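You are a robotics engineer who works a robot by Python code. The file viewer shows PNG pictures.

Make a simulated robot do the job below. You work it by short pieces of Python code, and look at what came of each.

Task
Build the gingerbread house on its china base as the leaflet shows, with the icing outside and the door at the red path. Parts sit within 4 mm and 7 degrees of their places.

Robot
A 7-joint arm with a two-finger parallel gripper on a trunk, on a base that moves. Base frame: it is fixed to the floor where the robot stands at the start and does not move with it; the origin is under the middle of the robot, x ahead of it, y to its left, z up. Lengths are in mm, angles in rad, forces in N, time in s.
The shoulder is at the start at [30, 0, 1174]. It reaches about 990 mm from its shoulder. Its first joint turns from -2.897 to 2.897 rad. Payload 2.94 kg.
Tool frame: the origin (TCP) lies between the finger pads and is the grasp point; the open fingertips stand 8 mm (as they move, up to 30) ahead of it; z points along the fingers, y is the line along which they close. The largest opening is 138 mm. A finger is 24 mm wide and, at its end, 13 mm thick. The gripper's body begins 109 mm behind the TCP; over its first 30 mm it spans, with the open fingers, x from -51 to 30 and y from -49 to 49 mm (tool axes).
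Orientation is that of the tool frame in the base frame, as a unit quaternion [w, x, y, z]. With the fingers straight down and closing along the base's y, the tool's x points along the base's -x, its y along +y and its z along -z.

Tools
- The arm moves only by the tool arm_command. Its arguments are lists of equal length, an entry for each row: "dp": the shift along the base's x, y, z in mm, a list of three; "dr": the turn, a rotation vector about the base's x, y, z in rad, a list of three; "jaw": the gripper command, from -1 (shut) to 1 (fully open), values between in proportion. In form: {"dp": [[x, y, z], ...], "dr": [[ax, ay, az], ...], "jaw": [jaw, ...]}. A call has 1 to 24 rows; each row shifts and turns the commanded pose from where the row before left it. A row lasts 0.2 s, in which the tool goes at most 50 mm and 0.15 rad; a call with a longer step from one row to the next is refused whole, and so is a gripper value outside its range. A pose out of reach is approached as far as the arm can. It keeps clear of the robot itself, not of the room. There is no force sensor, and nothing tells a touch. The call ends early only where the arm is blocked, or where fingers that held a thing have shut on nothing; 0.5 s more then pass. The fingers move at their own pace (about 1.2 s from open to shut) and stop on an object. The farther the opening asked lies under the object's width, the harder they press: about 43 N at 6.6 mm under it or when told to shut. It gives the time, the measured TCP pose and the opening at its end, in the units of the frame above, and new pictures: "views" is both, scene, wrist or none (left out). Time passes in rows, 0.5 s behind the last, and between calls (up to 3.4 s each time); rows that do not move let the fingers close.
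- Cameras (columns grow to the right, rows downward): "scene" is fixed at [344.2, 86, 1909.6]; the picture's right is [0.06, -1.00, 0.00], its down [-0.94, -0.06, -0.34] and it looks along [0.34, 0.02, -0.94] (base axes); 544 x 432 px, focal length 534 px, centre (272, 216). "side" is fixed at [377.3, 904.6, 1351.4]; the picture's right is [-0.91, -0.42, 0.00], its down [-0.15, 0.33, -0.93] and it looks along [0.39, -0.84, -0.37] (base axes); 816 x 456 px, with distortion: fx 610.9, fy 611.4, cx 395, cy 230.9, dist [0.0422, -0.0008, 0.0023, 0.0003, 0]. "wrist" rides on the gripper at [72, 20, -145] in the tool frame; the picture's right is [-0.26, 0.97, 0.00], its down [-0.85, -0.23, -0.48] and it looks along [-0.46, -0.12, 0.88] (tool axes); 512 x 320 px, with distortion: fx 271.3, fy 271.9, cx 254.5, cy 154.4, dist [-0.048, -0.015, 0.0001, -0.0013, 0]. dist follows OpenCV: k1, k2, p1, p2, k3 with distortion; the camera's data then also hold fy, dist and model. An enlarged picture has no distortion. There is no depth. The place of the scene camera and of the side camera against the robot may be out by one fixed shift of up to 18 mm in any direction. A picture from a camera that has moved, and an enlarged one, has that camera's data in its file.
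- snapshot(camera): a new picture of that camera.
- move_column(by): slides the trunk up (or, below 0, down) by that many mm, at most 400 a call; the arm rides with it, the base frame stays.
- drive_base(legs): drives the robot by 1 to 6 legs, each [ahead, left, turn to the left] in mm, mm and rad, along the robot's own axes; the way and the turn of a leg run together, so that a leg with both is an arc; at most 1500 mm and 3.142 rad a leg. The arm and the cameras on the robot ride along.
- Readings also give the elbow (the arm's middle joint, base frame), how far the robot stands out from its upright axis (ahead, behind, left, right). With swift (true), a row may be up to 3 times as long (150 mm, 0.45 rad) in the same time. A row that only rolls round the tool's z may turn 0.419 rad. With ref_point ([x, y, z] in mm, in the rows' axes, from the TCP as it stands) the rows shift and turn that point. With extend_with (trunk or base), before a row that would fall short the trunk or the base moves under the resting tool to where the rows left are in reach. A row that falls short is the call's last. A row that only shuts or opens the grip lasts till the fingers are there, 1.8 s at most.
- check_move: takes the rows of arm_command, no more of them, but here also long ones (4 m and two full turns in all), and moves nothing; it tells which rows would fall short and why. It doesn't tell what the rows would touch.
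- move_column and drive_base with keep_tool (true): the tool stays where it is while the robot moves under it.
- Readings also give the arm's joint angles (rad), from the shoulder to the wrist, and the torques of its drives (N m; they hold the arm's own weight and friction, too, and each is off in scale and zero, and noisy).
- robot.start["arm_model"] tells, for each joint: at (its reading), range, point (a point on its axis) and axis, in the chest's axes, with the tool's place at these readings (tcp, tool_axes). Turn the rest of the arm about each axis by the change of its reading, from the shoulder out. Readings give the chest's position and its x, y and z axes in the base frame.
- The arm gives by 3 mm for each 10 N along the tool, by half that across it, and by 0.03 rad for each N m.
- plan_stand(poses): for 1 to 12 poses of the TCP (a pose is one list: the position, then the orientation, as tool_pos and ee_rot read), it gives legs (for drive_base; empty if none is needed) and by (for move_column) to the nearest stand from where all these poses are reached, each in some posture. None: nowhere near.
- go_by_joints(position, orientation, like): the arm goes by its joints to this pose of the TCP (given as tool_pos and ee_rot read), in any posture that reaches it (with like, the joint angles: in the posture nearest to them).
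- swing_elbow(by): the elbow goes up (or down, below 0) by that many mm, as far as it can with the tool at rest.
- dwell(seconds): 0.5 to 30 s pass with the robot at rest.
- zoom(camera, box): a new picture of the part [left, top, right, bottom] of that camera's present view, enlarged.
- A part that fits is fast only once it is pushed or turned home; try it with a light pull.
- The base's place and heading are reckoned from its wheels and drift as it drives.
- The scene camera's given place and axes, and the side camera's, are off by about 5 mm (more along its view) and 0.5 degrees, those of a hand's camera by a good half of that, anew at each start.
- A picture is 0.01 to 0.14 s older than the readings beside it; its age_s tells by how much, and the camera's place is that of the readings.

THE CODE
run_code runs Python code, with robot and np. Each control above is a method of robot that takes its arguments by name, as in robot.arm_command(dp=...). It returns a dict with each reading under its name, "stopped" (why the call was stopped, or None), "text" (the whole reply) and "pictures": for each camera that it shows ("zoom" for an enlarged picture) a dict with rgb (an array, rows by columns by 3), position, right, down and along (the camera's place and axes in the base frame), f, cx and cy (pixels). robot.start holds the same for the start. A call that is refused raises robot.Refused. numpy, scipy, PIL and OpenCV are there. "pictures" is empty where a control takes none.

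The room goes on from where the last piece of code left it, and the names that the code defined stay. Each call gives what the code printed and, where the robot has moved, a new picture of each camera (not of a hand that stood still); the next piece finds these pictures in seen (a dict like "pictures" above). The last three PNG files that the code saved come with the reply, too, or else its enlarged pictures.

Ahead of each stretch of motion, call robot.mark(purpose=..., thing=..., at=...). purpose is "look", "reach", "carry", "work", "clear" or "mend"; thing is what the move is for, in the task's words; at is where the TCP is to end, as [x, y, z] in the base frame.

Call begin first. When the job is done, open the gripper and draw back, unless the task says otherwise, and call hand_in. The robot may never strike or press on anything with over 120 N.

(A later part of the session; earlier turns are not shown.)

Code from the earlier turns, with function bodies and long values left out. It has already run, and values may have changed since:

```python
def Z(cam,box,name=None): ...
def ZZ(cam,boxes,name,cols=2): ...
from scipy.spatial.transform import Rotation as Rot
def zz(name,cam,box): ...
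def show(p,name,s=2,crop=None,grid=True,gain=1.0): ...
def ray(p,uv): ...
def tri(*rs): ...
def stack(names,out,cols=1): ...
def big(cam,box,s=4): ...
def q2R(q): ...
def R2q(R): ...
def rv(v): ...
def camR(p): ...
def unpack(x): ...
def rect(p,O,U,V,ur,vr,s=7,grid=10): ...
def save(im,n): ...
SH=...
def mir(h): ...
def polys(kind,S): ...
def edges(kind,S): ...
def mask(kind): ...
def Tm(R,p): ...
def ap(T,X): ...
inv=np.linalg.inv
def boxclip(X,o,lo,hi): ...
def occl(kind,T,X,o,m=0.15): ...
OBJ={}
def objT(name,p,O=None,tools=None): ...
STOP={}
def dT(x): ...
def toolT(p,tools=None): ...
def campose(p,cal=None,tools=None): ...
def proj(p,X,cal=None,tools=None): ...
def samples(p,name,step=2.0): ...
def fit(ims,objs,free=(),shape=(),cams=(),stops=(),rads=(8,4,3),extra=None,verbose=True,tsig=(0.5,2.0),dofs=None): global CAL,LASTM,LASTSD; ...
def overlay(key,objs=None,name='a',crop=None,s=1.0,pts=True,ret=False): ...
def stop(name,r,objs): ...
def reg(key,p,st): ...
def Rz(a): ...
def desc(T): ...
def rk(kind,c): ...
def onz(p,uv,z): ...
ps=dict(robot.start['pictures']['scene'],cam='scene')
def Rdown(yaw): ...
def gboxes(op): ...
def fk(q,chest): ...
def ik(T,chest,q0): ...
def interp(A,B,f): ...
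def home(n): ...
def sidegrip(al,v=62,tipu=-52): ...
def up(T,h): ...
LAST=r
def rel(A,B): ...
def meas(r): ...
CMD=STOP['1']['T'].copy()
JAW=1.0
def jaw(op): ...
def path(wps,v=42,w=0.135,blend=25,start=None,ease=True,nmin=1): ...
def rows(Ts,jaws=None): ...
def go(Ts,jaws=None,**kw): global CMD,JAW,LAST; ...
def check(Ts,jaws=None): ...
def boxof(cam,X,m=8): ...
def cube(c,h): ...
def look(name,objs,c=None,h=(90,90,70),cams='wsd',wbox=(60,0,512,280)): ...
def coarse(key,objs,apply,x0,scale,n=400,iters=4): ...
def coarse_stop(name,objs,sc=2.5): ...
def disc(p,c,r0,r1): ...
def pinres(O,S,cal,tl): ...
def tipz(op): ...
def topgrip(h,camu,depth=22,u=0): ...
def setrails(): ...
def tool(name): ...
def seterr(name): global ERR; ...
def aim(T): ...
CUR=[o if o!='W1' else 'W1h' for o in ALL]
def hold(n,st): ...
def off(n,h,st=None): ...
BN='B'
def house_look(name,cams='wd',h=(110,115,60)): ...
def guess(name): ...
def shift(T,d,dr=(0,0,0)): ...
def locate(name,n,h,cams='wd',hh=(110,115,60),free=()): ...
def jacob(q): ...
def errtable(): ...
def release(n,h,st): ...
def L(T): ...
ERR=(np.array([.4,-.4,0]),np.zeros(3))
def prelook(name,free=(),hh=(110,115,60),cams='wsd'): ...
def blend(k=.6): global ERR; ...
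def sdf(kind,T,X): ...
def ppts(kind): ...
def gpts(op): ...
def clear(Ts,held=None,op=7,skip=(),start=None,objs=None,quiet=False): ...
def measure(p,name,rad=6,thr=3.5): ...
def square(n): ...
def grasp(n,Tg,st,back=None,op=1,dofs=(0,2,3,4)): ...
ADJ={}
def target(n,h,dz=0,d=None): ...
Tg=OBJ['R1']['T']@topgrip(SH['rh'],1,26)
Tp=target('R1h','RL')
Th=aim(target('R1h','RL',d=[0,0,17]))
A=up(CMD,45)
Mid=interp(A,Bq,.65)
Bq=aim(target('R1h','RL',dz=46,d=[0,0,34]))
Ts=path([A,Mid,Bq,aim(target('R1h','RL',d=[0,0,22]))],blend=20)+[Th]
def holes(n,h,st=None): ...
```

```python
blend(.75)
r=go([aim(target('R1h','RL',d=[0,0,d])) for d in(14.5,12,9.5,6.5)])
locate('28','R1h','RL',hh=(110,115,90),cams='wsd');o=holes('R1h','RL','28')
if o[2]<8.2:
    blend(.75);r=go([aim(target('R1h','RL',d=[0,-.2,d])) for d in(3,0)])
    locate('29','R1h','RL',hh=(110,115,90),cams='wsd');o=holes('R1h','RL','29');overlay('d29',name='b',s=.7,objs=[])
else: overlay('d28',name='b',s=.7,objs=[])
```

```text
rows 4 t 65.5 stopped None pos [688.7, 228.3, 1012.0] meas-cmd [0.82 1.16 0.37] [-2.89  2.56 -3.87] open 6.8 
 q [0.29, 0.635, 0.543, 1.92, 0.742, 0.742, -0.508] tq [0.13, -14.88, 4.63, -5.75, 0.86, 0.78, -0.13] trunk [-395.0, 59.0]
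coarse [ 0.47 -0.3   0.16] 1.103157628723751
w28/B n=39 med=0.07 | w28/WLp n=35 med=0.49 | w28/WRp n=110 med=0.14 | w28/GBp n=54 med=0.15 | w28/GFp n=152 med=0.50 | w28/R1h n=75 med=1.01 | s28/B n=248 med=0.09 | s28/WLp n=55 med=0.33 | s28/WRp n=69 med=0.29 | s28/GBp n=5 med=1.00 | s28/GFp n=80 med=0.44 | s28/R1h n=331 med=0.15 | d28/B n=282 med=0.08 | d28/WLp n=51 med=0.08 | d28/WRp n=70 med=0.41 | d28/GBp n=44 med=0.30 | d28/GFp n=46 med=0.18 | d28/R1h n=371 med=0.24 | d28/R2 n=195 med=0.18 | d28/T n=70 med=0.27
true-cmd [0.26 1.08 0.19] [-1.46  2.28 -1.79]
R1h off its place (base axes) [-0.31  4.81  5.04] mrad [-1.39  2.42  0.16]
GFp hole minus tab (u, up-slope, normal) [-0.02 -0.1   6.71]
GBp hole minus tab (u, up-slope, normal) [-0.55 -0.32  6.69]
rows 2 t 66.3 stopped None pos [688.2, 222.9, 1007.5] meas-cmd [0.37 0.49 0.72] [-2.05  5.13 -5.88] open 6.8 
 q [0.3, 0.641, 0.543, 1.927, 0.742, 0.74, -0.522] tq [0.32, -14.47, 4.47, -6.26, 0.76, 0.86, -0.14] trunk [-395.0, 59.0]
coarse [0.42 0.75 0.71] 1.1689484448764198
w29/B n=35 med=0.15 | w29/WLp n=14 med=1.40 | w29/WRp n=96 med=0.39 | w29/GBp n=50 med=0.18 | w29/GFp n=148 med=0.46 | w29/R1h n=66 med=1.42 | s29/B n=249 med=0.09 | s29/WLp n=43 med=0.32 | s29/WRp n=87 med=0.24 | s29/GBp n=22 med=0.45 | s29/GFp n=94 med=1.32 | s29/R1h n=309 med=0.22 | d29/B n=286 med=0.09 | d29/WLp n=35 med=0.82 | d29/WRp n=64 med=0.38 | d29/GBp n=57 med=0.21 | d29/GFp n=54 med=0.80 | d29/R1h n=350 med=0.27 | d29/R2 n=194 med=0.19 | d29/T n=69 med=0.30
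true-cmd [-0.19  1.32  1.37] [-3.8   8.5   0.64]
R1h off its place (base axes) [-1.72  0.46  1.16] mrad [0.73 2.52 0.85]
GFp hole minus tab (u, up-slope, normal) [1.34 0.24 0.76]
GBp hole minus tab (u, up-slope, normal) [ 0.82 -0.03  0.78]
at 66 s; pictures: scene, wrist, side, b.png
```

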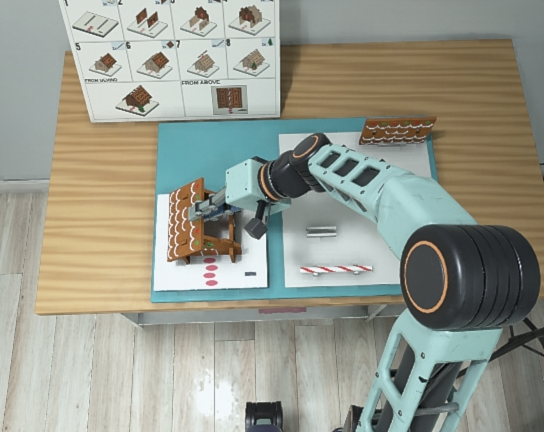

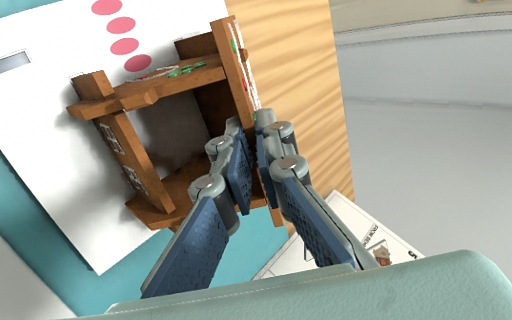

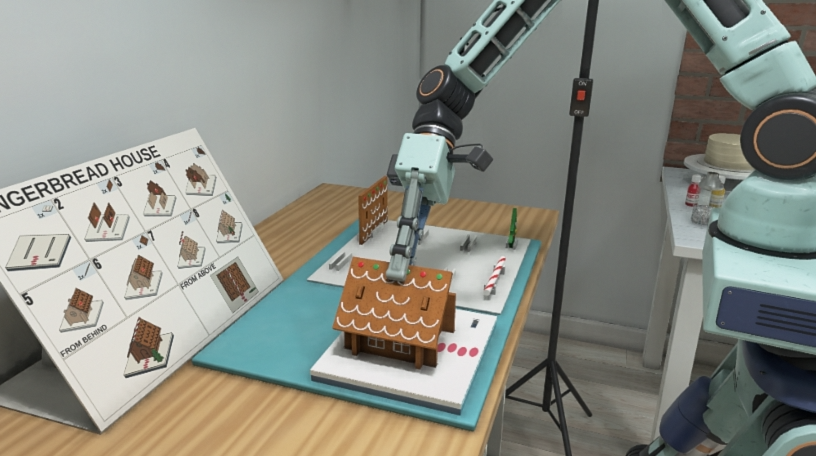

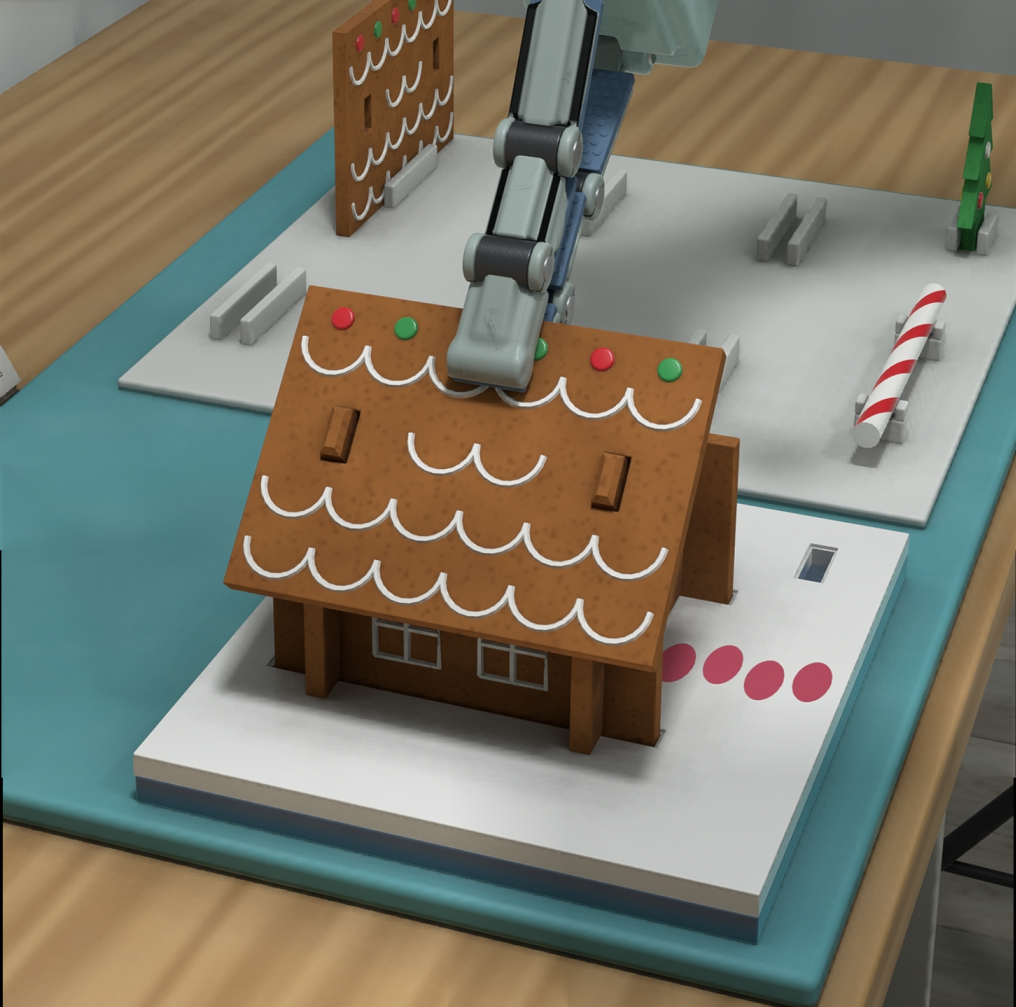

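```python
T1=shift(CMD,[0.9,-.3,-.6])
def back(T,d): return T@dT([0,0,-d,0,0,0])
robot.mark(purpose='clear',thing='first roof panel',at=L(back(T1,48)))
r=go([T1,T1,back(T1,16),back(T1,48)],[JAW]+[jaw(28)]*3)
release('R1h','RL','29');blend(0)
def sidegrip(al,v=62,tipu=-52):
    al=np.radians(al);z=np.array([np.cos(al),-np.sin(al),0]);x=np.array([np.sin(al),np.cos(al),0])
    return Tm(np.array([x,np.cross(z,x),z]).T,np.array([tipu-12*np.sin(al),v,0])-28.5*z)
GS=sidegrip(30,62,-52)
Tg=OBJ['R2']['T']@GS
Bq=aim(up(back(Tg,55),12));Mid=interp(CMD,Bq,.5);Mid[2,3]=1070
Ts=path([Mid,Bq,aim(back(Tg,28))],blend=20);check(Ts);clear(Ts,op=28)
q=np.array(LAST['joint angles'])
for T in Ts[::2]+[Tg]: q,e=ik(T,[217.5,-30.7,1174],q);print(q,round(e,1),fk(q,[217.5,-30.7,1174])[1][[3,5]].round().tolist())
Tf=OBJ[BN]['T']@home('RR')@GS
clear([Tf],op=7,start=Tf);clear([Tf],op=22,start=Tf)
```

```text
rows 4 t 67.9 stopped None pos [693.2, 190.8, 1038.2] meas-cmd [ 1.6   2.59 -1.76] [-0.89 -3.76 -5.19] open 28.1 
 q [0.363, 0.567, 0.529, 1.916, 0.717, 0.845, -0.511] tq [0.01, -13.47, 3.95, -6.48, 0.76, 0.74, -0.12] trunk [-395.0, 59.0]
19 every row is in reach
[698, 182, 1042] g25RLp
[711, 170, 1045] g30RLp
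[723, 158, 1049] g36GBp
[735, 146, 1052] g46GBp
[747, 135, 1056] g57GBp
[759, 123, 1059] g66GBp
[772, 111, 1063] g77GBp
[784, 99, 1066] g84GBp
[796, 88, 1069] g96GBp
[808, 76, 1062] g110GBp
[820, 64, 1053] g124GBp
[833, 52, 1045] g129R2
[845, 40, 1036] g110R2
[857, 29, 1027] g92R2
[869, 17, 1018] g77R2
[882, 5, 1009] g62R2
[894, -7, 1000] g46R2
[904, -27, 981] g21R2
[905, -39, 968] g12R2
[ 0.08  0.53  0.18  1.84  0.8   1.01 -0.59] 0.0 [[459.0, -41.0, 1467.0], [725.0, -1.0, 1242.0]]
[-0.07  0.61  0.03  1.58  0.58  1.22 -0.5 ] 0.0 [[481.0, -13.0, 1449.0], [785.0, 20.0, 1275.0]]
[-0.14  0.72 -0.01  1.3   0.37  1.43 -0.47] 0.0 [[508.0, 6.0, 1422.0], [835.0, 50.0, 1299.0]]
[-0.19  0.85 -0.02  1.03  0.17  1.63 -0.51] 0.0 [[535.0, 25.0, 1387.0], [873.0, 87.0, 1314.0]]
[-0.24  0.99 -0.02  0.75 -0.03  1.81 -0.61] 0.0 [[558.0, 45.0, 1343.0], [899.0, 125.0, 1317.0]]
[-0.29  1.14 -0.03  0.55 -0.25  1.9  -0.77] 0.0 [[575.0, 66.0, 1294.0], [913.0, 162.0, 1290.0]]
[-0.33  1.24 -0.03  0.45 -0.46  1.9  -0.93] 0.0 [[581.0, 82.0, 1258.0], [915.0, 192.0, 1251.0]]
[-0.36  1.27 -0.03  0.53 -0.67  1.78 -1.02] 0.0 [[579.0, 93.0, 1250.0], [907.0, 212.0, 1204.0]]
[-0.38  1.26 -0.03  0.7  -0.87  1.62 -1.05] 0.0 [[575.0, 100.0, 1252.0], [890.0, 220.0, 1151.0]]
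[-0.35  1.27 -0.02  0.81 -0.98  1.51 -1.01] 0.0 [[581.0, 90.0, 1247.0], [884.0, 196.0, 1104.0]]
[-0.31  1.28 -0.01  0.84 -1.01  1.47 -0.99] 0.0 [[585.0, 78.0, 1244.0], [887.0, 172.0, 1090.0]]
[607, 195, 988] g3GFp
[607, 195, 988] g3GFp
at 68 s; pictures: scene, wrist, side
```

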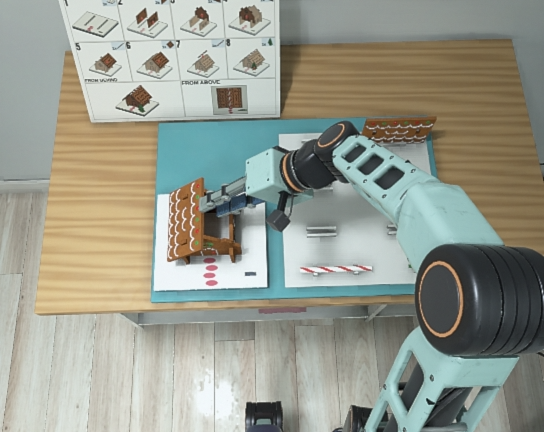

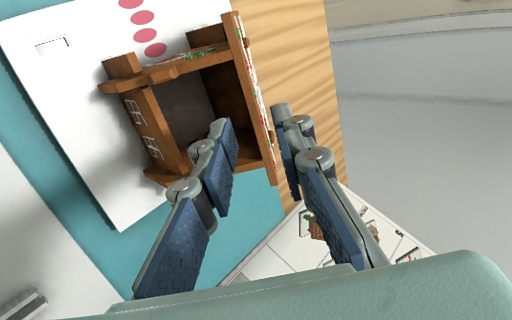

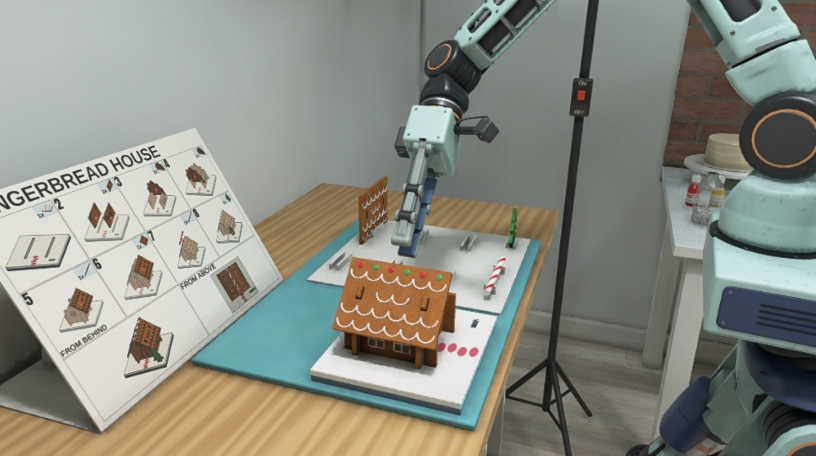

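```python
PL=['WLp','WRp','GBp','GFp','RLp']
prelook('30',PL,hh=(110,115,80));[off(n,n[:-1]) for n in PL];holes('RLp','RL');blend(0)
pd=dict(robot.start['pictures']['side'],cam='side');o,R=campose(pd);d=R@[(197-395)/611/1.006,(128-230.9)/611/1.006,1]
c0=onz(ps,(281,118),869);c1=onz(ps,(91,123),869);e=(c1-c0)/np.linalg.norm(c1-c0);top=o+d*((c0-o)@e)/(d@e);nl=np.cross(top-c0,e);nl/=np.linalg.norm(nl);print('leaflet',c0,c1,top,nl)
Bq=aim(up(back(Tg,50),6));Mid=interp(CMD,Bq,.5);Mid[:3,3]=(765,70,1040)
Ts=path([Mid,Bq,aim(back(Tg,28))],blend=20);check(Ts);clear(Ts,op=28)
print('leaflet clearance',[round(((ap(T,gpts(28))-c0)@nl).min()) for T in Ts])
q=np.array(LAST['joint angles'])
for T in Ts[::2]+[Tg,interp(Tg,Tf,.5),Tf]: q,e_=ik(T,[217.5,-30.7,1174],q);print(q,round(e_,1),fk(q,[217.5,-30.7,1174])[1][[3,5]].round().tolist())
check([Mid,Bq,Tg,up(Tg,40),up(interp(Tg,Tf,.5),60),up(Tf,40),Tf,back(Tf,45)])
overlay('s30',name='a',s=.6)
```

```text
coarse [ 0.41  0.43 -0.38] 1.0681644132788657
w30/B n=59 med=0.19 | w30/WLp n=16 med=0.47 | w30/WRp n=91 med=0.24 | w30/GBp n=48 med=0.10 | w30/GFp n=137 med=0.30 | w30/RLp n=142 med=0.80 | s30/B n=258 med=0.09 | s30/WLp n=46 med=0.32 | s30/WRp n=111 med=0.24 | s30/GBp n=23 med=0.36 | s30/GFp n=127 med=0.35 | s30/RLp n=315 med=0.22 | d30/B n=285 med=0.12 | d30/WLp n=38 med=0.10 | d30/WRp n=64 med=0.24 | d30/GBp n=62 med=0.15 | d30/GFp n=61 med=0.17 | d30/RLp n=372 med=0.24 | d30/R2 n=123 med=0.36 | d30/T n=74 med=0.26
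true-cmd [0.98 2.35 0.06] [-3.86 -4.94 -3.2 ]
WLp off its place (base axes) [-0.3  -0.17 -0.74] mrad [ 1.19 -3.09  5.08]
WRp off its place (base axes) [-0.31  0.29  0.23] mrad [-2.43 -1.2   0.99]
GBp off its place (base axes) [-0.82  0.02  0.76] mrad [-0.62 -0.39  0.44]
GFp off its place (base axes) [-0.32  0.42  0.68] mrad [ 2.85 -1.97 -0.29]
RLp off its place (base axes) [-1.24  0.61  0.45] mrad [ 0.3   0.01 -0.62]
GFp hole minus tab (u, up-slope, normal) [ 0.79 -0.54  0.07]
GBp hole minus tab (u, up-slope, normal) [ 0.4  -0.57  0.14]
leaflet [968.59  94.88 869.  ] [933.31 513.12 869.  ] [1118.75  107.54 1124.34] [-0.86 -0.07  0.51]
19 every row is in reach
[696, 181, 1040] g24RLp
[705, 167, 1040] g29RLp
[713, 154, 1040] g35GBp
[721, 140, 1040] g42GBp
[730, 127, 1040] g48GBp
[738, 113, 1040] g54GBp
[746, 100, 1040] g61GBp
[755, 87, 1040] g75GBp
[763, 73, 1040] g92GBp
[777, 62, 1035] g105GBp
[793, 52, 1029] g115GBp
[809, 42, 1023] g112tray
[825, 31, 1016] g107tray
[840, 21, 1010] g87R2
[856, 11, 1004] g67R2
[872, 0, 998] g49R2
[888, -10, 991] g37R2
[903, -26, 980] g21R2
[905, -39, 968] g12R2
leaflet clearance [284, 276, 264, 254, 243, 234, 225, 216, 208, 194, 178, 163, 148, 134, 121, 109, 97, 83, 77]
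[ 0.08  0.53  0.18  1.85  0.81  1.   -0.6 ] 0.0 [[458.0, -41.0, 1468.0], [723.0, -2.0, 1240.0]]
[-0.06  0.6   0.04  1.63  0.59  1.19 -0.53] 0.0 [[478.0, -16.0, 1452.0], [775.0, 15.0, 1265.0]]
[-0.13  0.69 -0.    1.42  0.37  1.36 -0.51] 0.0 [[500.0, 2.0, 1431.0], [817.0, 41.0, 1283.0]]
[-0.18  0.78 -0.01  1.23  0.17  1.5  -0.54] 0.0 [[520.0, 18.0, 1407.0], [848.0, 73.0, 1291.0]]
[-0.23  0.86 -0.02  1.08 -0.03  1.61 -0.61] 0.0 [[536.0, 36.0, 1382.0], [867.0, 108.0, 1289.0]]
[-0.28  0.99 -0.02  0.9  -0.23  1.7  -0.71] 0.0 [[555.0, 56.0, 1343.0], [887.0, 146.0, 1266.0]]
[-0.32  1.11 -0.03  0.76 -0.44  1.73 -0.84] 0.0 [[568.0, 75.0, 1304.0], [897.0, 179.0, 1233.0]]
[-0.36  1.2  -0.03  0.7  -0.64  1.7  -0.95] 0.0 [[574.0, 89.0, 1274.0], [897.0, 203.0, 1192.0]]
[-0.38  1.25 -0.03  0.74 -0.85  1.61 -1.02] 0.0 [[576.0, 98.0, 1256.0], [889.0, 214.0, 1146.0]]
[-0.35  1.27 -0.03  0.81 -0.98  1.5  -1.01] 0.0 [[580.0, 90.0, 1247.0], [884.0, 196.0, 1104.0]]
[-0.31  1.28 -0.01  0.84 -1.    1.47 -0.99] 0.0 [[585.0, 78.0, 1244.0], [887.0, 172.0, 1090.0]]
[-0.68  0.9   0.03  1.88 -1.43  1.31 -0.79] 0.0 [[483.0, 161.0, 1371.0], [597.0, 269.0, 1057.0]]
[-1.12  0.69  0.09  2.36 -1.62  1.26 -0.96] 0.0 [[357.0, 201.0, 1429.0], [364.0, 271.0, 1084.0]]
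8 every row is in reach
at 68 s; pictures: scene, wrist, side, a.png
```

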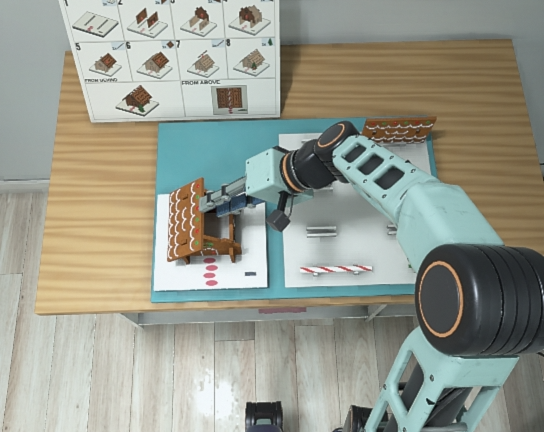

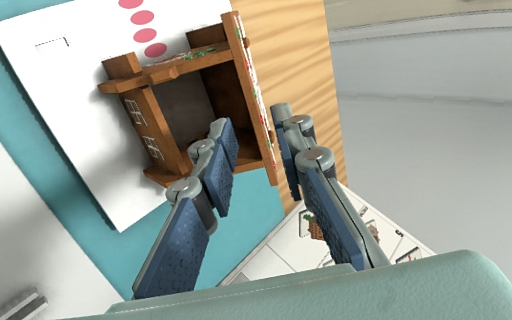

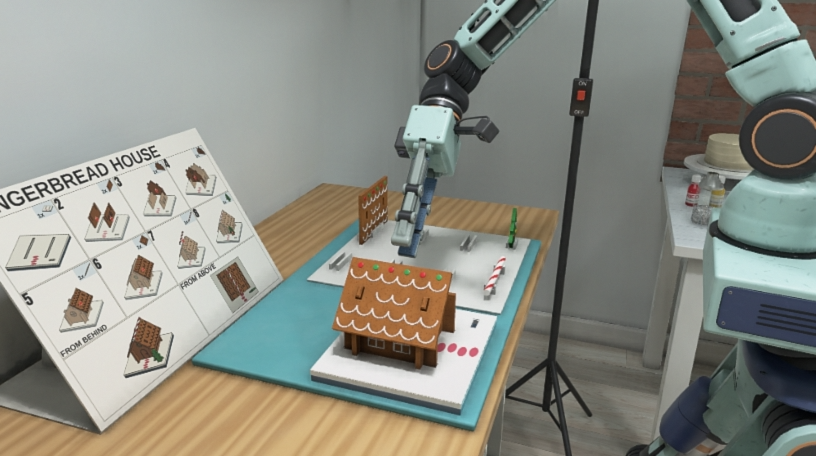

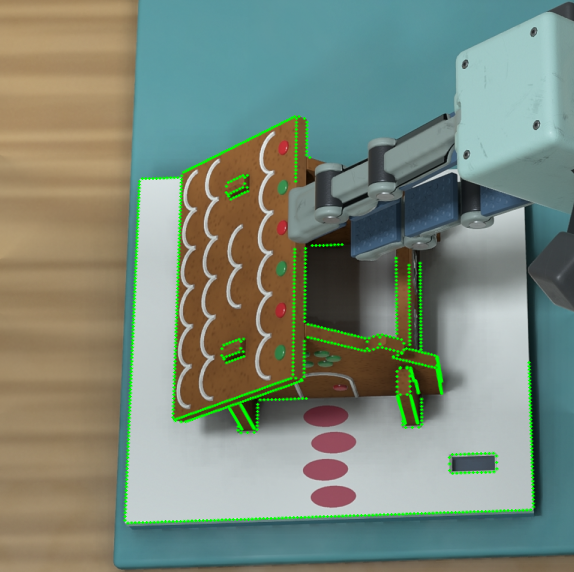

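```python
robot.mark(purpose='reach',thing='second roof panel',at=L(Tg))
r=go(Ts)
look('31',CUR,c=ap(OBJ['R2']['T'],[-30,50,0]),h=(40,110,65),cams='ws');coarse_stop('31',CUR,1.5)
fit(['w31'],CUR,stops=['31'],rads=(8,5,3));seterr('31');print(STOP['31']['d'],LASTSD)
overlay('w31',name='a',s=.6);overlay('s31',name='b',s=1)
```

```text
rows 19 t 72.2 stopped None pos [906.2, -38.4, 969.2] meas-cmd [0.84 0.76 1.23] [ 5.1  -1.28 -1.96] open 28.1 
 q [-0.356, 1.279, -0.045, 0.794, -0.951, 1.504, -1.023] tq [1.08, -23.52, -0.92, -6.84, -1.14, 0.79, -0.09] trunk [-395.0, 59.0]
coarse [-0.36  0.53 -0.3 ] 0.9302874609523981
w31/R2 n=213 med=0.23 | w31/T n=12 med=0.12
true-cmd [0.35 1.08 0.99] [ 3.86  1.21 -3.08]
[-0.39  0.46 -0.19 -0.7  -0.99  0.03] [0.26 0.11 0.43 1.05 2.03 1.07]
at 72 s; pictures: scene, wrist, side, a.png, b.png
```

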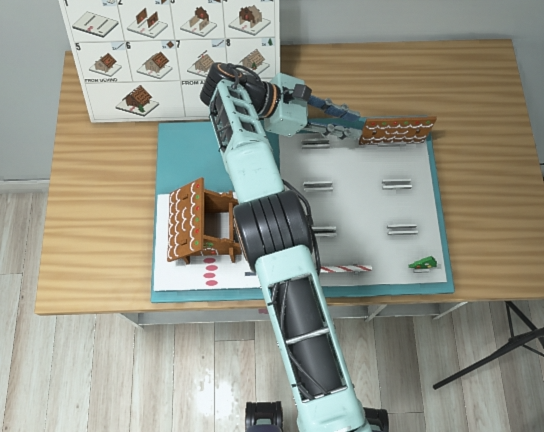

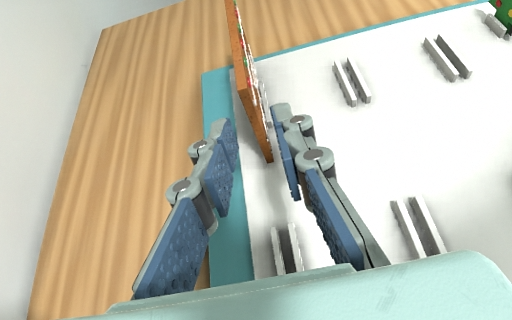

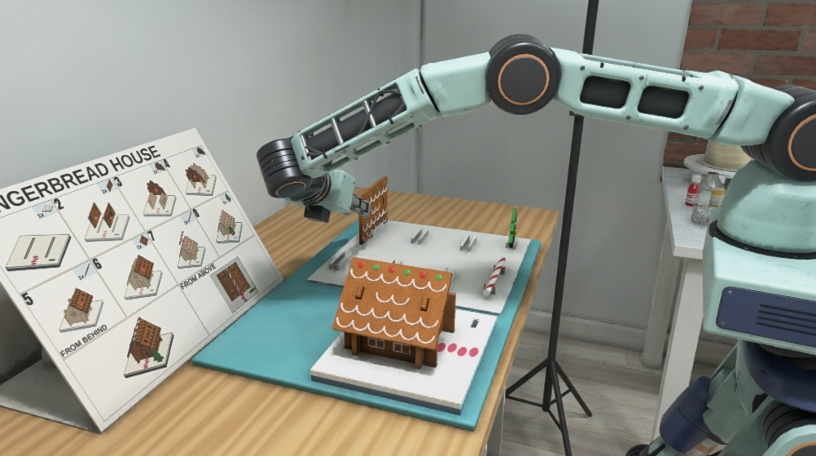

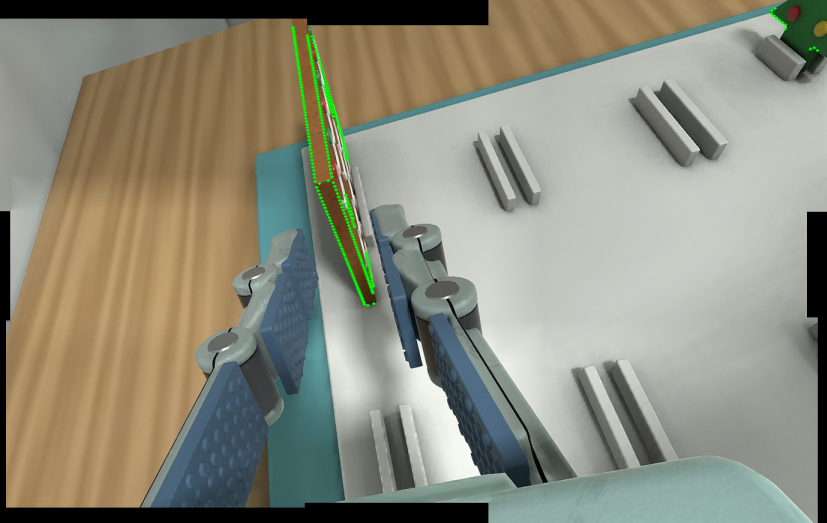

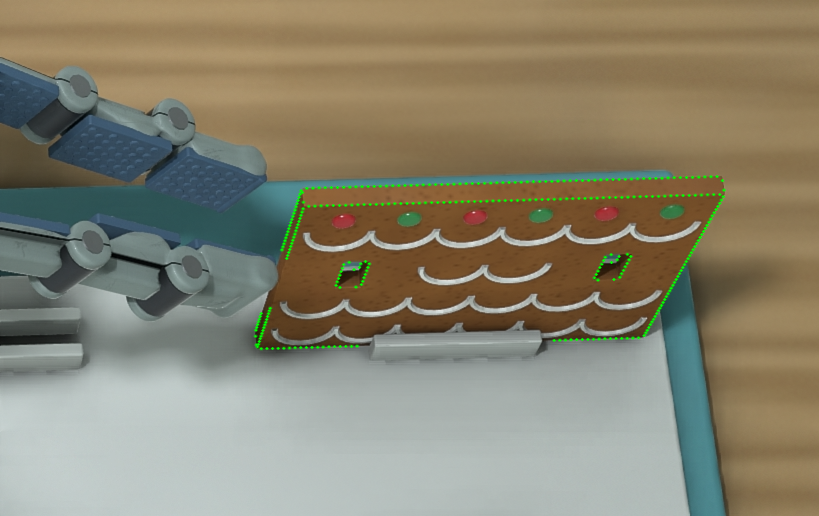

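```python
blend(.7)
Ts=path([aim(back(Tg,20)),aim(Tg)],v=14,blend=6);k=len(Ts)
go(Ts+[Ts[-1]],[JAW]*k+[-1])
look('32',CUR,c=ap(OBJ['R2']['T'],[-30,50,0]),h=(40,110,65),cams='ws');coarse_stop('32',CUR,1.5)
fit(['w32'],CUR,stops=['32'],rads=(6,3));hold('R2','32');fit(['w32','s32'],CUR,free=['R2h'],stops=['32'],rads=(6,3));seterr('32')
print(OBJ['R2h']['T'].round(3).tolist(),'tip corners in panel',ap(inv(OBJ['R2h']['T']),[[12,0,28.5],[-12,0,28.5]]))
T=tool('32')@OBJ['R2h']['T']
overlay('s32',name='b',s=1)
EM=np.array([.3,1.,.5,0,0,-3.]);blend(0);ADJ['RR']=([-.6,0.1,.7],[0,0,0])
Tp=target('R2h','RR');Th=aim(target('R2h','RR',d=[0,0,19]))
A=up(CMD,45);Bq=aim(target('R2h','RR',d=[-8,0,60]));Mid=interp(A,Bq,.55);Mid[2,3]=1050
Ts=path([A,Mid,Bq,aim(target('R2h','RR',d=[-2,0,25]))],blend=20)+[Th];check(Ts);clear(Ts,'R2h')
```

```text
rows 5 t 74.0 stopped None pos [907.8, -62.5, 954.8] meas-cmd [0.3  1.02 1.17] [ 8.38 -1.61 -1.27] open 7.1 
 q [-0.326, 1.281, -0.058, 0.84, -0.96, 1.449, -1.004] tq [0.6, -22.8, -0.98, -7.18, -1.26, 0.88, -0.19] trunk [-395.0, 59.0]
coarse [-0.14  0.   -0.29] 1.1707977136401708
w32/R2 n=147 med=0.27 | w32/T n=3 med=0.10
w32/R2h n=150 med=0.25 | w32/T n=2 med=0.02 | s32/R2h n=266 med=0.10
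true-cmd [-0.65  0.67  0.53] [ 4.72  1.22 -3.67]
[[0.502, 0.865, -0.004, -24.337], [-0.006, 0.008, 1.0, -0.903], [0.865, -0.502, 0.009, 109.291], [0.0, 0.0, 0.0, 1.0]] tip corners in panel [[-51.61  72.01   0.02]
 [-63.67  51.25   0.11]]
17 every row is in reach
[907, -64, 976] g57tray p233.1B low22
[893, -53, 1003] g80tray p221.9B low49
[870, -37, 1010] g88RLp p202.1B low57
[848, -21, 1017] g72RLp p184.4B low65
[825, -5, 1024] g53RLp p168.4B low73
[802, 11, 1031] g43RLp p155.9B low81
[779, 27, 1038] g36RLp p147.0B low90
[756, 43, 1045] g33RLp p139.8B low98
[733, 59, 1049] g31RLp p132.2B low104
[711, 75, 1046] g30RLp p120.9B low103
[688, 91, 1043] g37GFp p110.1B low102
[665, 107, 1039] g44RLp p97.2GFp low100
[642, 123, 1036] g50RLp p78.2GFp low99
[619, 139, 1033] g47GFp p63.2GFp low97
[604, 164, 1018] g24GFp p32.8GBp low84
[606, 177, 1005] g10GFp p15.1GBp low71
[608, 181, 1001] g7GFp p9.2GBp low67
at 74 s; pictures: scene, wrist, side, b.png
```

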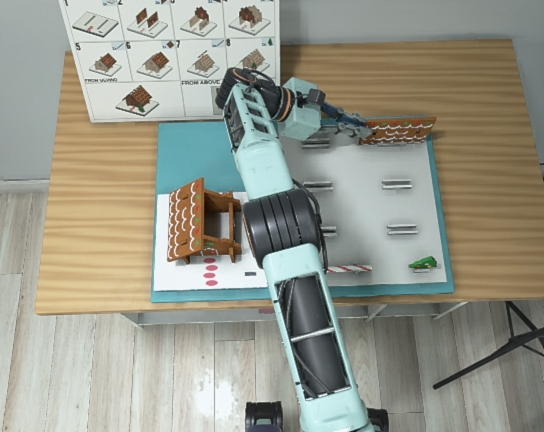

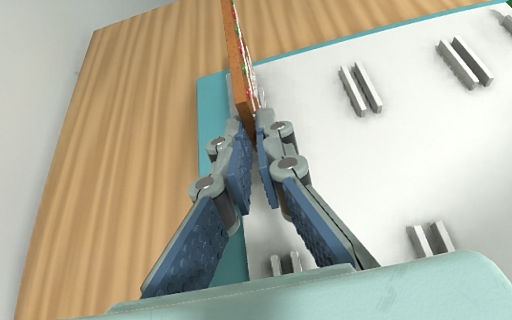

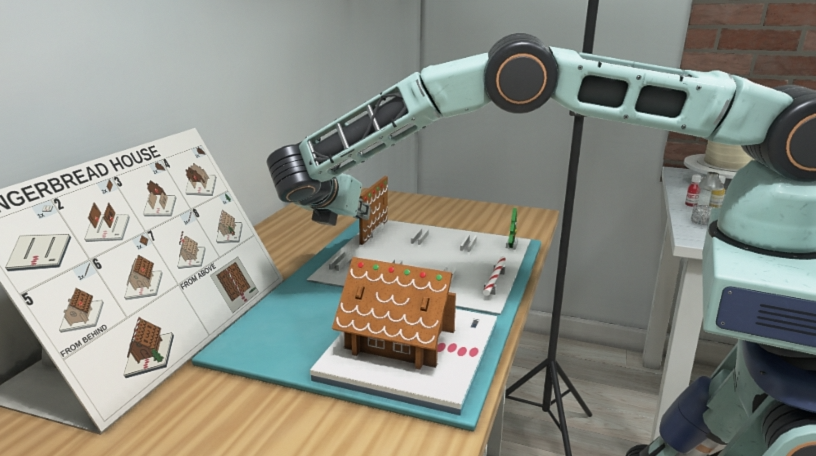

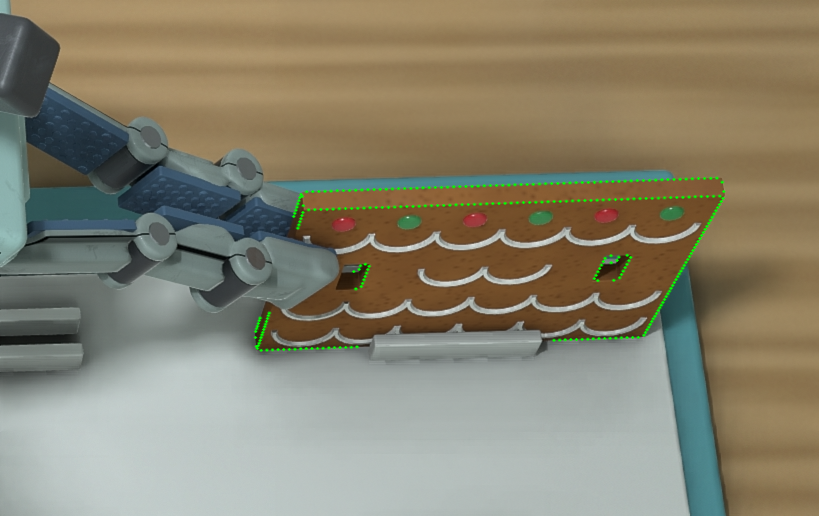

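```python
robot.mark(purpose='carry',thing='second roof panel',at=L(Tp))
H0=OBJ['R2h']['T'].copy()
r=go([up(CMD,10),up(CMD,30)])
look('33',CUR,c=ap(CMD@H0,[-10,50,0]),h=(40,110,65),cams='ws')
fit(['w33','s33'],CUR,free=['R2h'],stops=['33'],rads=(12,6,3));seterr('33')
D=inv(H0)@OBJ['R2h']['T'];print(D[:3,3],Rot.from_matrix(D[:3,:3]).as_rotvec()*1e3)
overlay('s33',name='b',s=1)
```

```text
rows 2 t 74.9 stopped None pos [907.8, -62.6, 983.9] meas-cmd [0.3  0.92 0.27] [10.18  1.44 -4.64] open 6.6 
 q [-0.328, 1.222, -0.059, 0.871, -0.956, 1.463, -1.026] tq [-0.02, -23.39, -1.07, -7.35, -1.43, 1.02, -0.05] trunk [-395.0, 59.0]
w33/R2h n=152 med=0.25 | w33/T n=23 med=0.38 | s33/R2h n=273 med=0.24
true-cmd [-0.72  0.4  -1.29] [ 6.75  4.5  -6.6 ]
[ 1.12  0.55 -3.47] [35.12 -2.46 10.34]
at 75 s; pictures: scene, wrist, side, b.png
```

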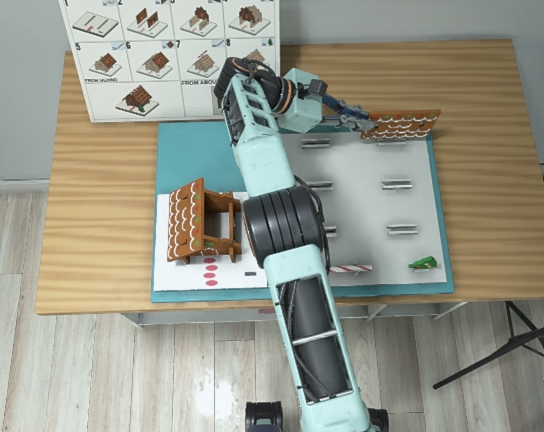

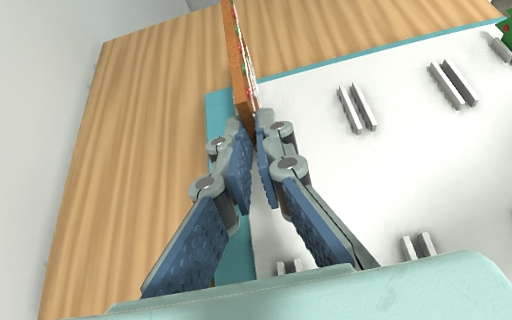

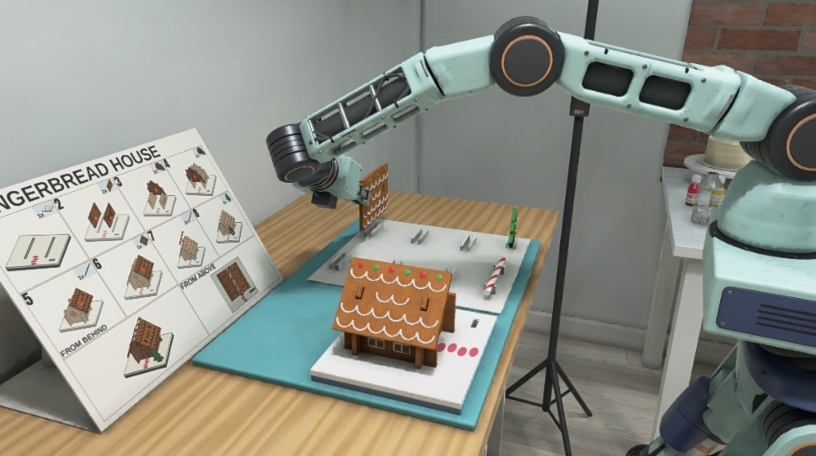

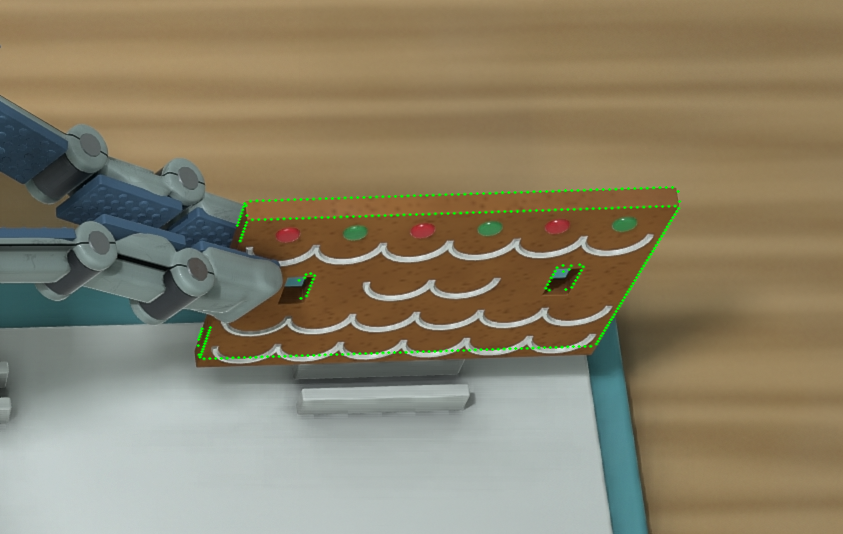

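```python
OBJ['R2h']['T']=H0.copy();STOP['33']['d']=np.zeros(6)
def fromcmd(name,E=None):
    E=E or ERR;T=Tm(rv(E[1])@CMD[:3,:3],CMD[:3,3]+E[0]);D=inv(STOP[name]['T'])@T;STOP[name]['d']=np.r_[D[:3,3],0,0,0]
fit(['w33','s33'],CUR,stops=['33'],rads=(4,3))
fit(['w33','s33'],CUR,free=['R2h'],stops=['33'],rads=(4,3));seterr('33')
D=inv(H0)@OBJ['R2h']['T'];print(D[:3,3],Rot.from_matrix(D[:3,:3]).as_rotvec()*1e3)
overlay('s33',name='b',s=1)
blend(0)
Tp=target('R2h','RR');Th=aim(target('R2h','RR',d=[0,0,20]))
A=up(CMD,12);Bq=aim(target('R2h','RR',d=[-8,0,60]));Mid=interp(A,Bq,.55);Mid[2,3]=1062
Ts=path([A,Mid,Bq,aim(target('R2h','RR',d=[-2,0,26]))],blend=20)+[Th];check(Ts);clear(Ts,'R2h')
```

```text
w33/R2h n=142 med=0.33 | w33/T n=17 med=3.57 | s33/R2h n=135 med=0.31
w33/R2h n=135 med=0.13 | w33/T n=23 med=0.25 | s33/R2h n=142 med=0.22
true-cmd [-0.24  0.97  0.12] [ 7.76  2.16 -5.87]
[ 1.39  1.25 -1.5 ] [16.62 -1.92  8.63]
16 every row is in reach
[899, -57, 999] g85tray p228.7B low46
[876, -41, 1008] g91RLp p208.3B low56
[852, -25, 1017] g78RLp p190.3B low66
[829, -9, 1027] g61RLp p174.2B low76
[806, 8, 1036] g49RLp p161.6B low87
[783, 24, 1045] g43RLp p153.4B low97
[759, 40, 1054] g42RLp p147.8B low108
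[736, 57, 1060] g42RLp p142.1B low116
[713, 73, 1056] g38RLp p129.9B low113
[690, 89, 1050] g41RLp p117.7B low110
[666, 105, 1045] g48RLp p102.4GFp low106
[643, 122, 1040] g53RLp p81.7GFp low103
[620, 138, 1034] g49GFp p65.0GFp low99
[604, 162, 1019] g26GFp p34.2GBp low85
[606, 175, 1006] g11GFp p16.1GBp low72
[607, 180, 1002] g8GFp p10.2GBp low68
at 75 s; pictures: scene, wrist, side, b.png
```

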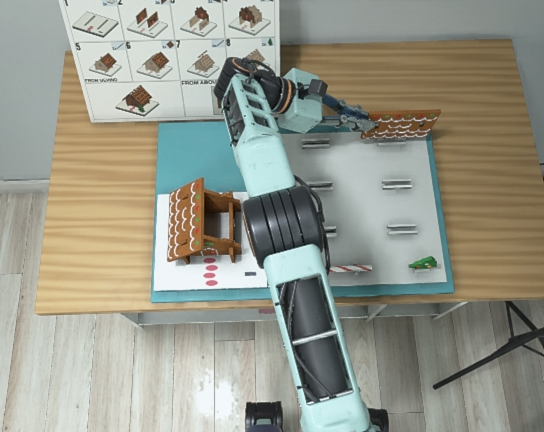

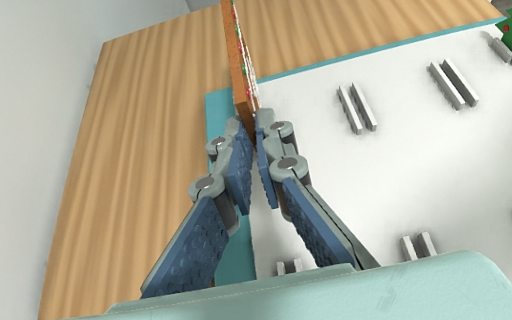

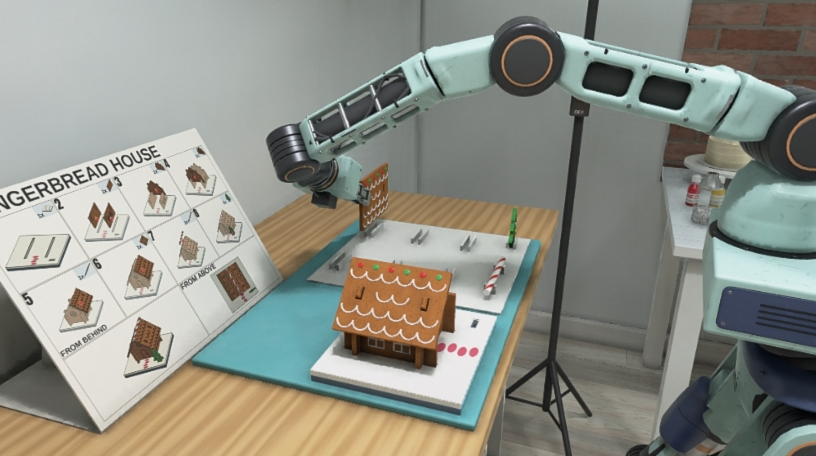

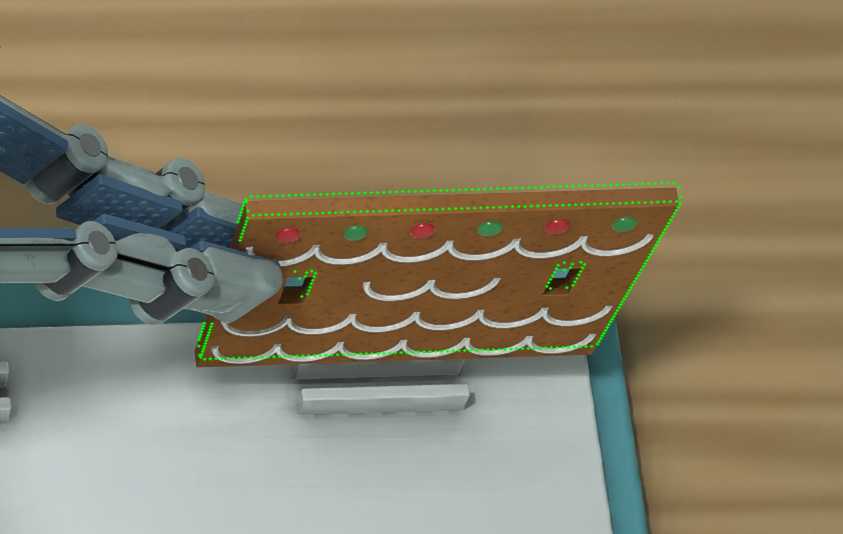

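```python
OBJ['R2h']['T']=H0.copy();STOP['33']['d']=np.zeros(6)
def apx(x): STOP['33']['d']=np.r_[STOP['33']['T'][:3,:3].T@[x[0],x[1],0],0,0,0]
coarse('s33',['R2h'],apx,[0,0],[2,2])
fit(['w33','s33'],CUR,stops=['33'],rads=(4,3))
fit(['w33','s33'],CUR,free=['R2h'],stops=['33'],rads=(4,3));seterr('33')
D=inv(H0)@OBJ['R2h']['T'];print(D[:3,3],Rot.from_matrix(D[:3,:3]).as_rotvec()*1e3)
overlay('s33',name='b',s=1)
```

```text
coarse [-2.03  0.01] 0.6485916533363401
w33/R2h n=142 med=0.33 | w33/T n=23 med=0.31 | s33/R2h n=289 med=0.14
w33/R2h n=146 med=0.24 | w33/T n=23 med=0.35 | s33/R2h n=292 med=0.14
true-cmd [-1.06  0.73 -0.5 ] [ 7.65  2.32 -4.41]
[ 0.06 -0.19 -0.06] [-0.15  0.66 -0.95]
at 75 s; pictures: b.png
```

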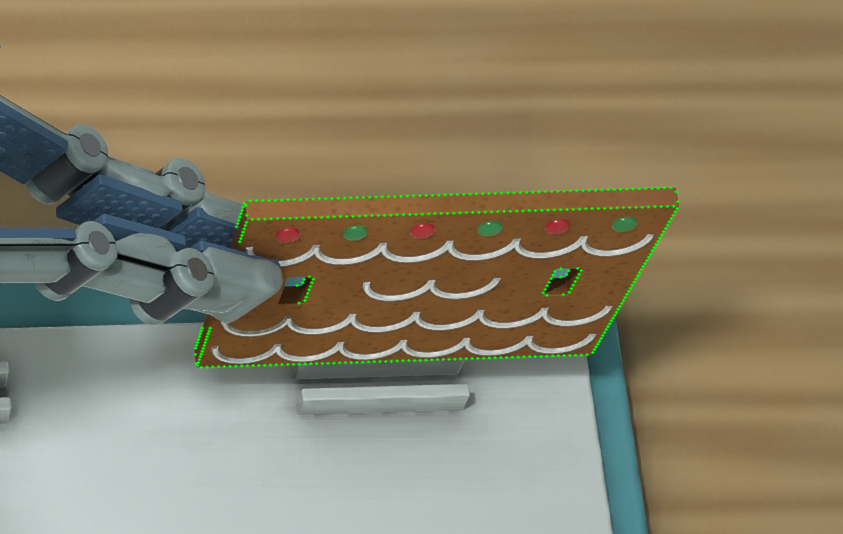

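```python
blend(0);H0=OBJ['R2h']['T'].copy()
Tp=target('R2h','RR');Th=aim(target('R2h','RR',d=[0,0,20]))
A=up(CMD,12);Bq=aim(target('R2h','RR',d=[-8,0,60]));Mid=interp(A,Bq,.55);Mid[2,3]=1062
Ts=path([A,Mid,Bq,aim(target('R2h','RR',d=[-2,0,26]))],blend=20)+[Th]
r=go(Ts)
house_look('34','wsd',(110,115,90));coarse_stop('34',[o for o in CUR if o!='R2h'],1.5)
fit(['w34'],[o for o in CUR if o!='R2h'],stops=['34'],rads=(6,3))
overlay('w34',name='a',s=.7);overlay('s34',name='b',s=.9);overlay('d34',name='c',s=.6)
```

```text
rows 16 t 78.6 stopped None pos [607.9, 181.2, 1004.1] meas-cmd [0.2  0.89 2.16] [ 1.37  0.42 -9.6 ] open 6.6 
 q [-1.021, 0.653, 0.171, 2.398, -1.641, 1.311, -0.974] tq [1.14, -13.89, 0.87, -1.9, -0.26, 1.87, -0.09] trunk [-395.0, 59.0]
coarse [-1.84 -0.04  0.89] 0.9682764062238453
w34/B n=33 med=0.16 | w34/WLp n=53 med=0.32 | w34/WRp n=49 med=0.26 | w34/GBp n=71 med=0.16 | w34/GFp n=74 med=0.23 | w34/RLp n=262 med=0.35
at 79 s; pictures: scene, wrist, side, a.png, b.png, c.png
```

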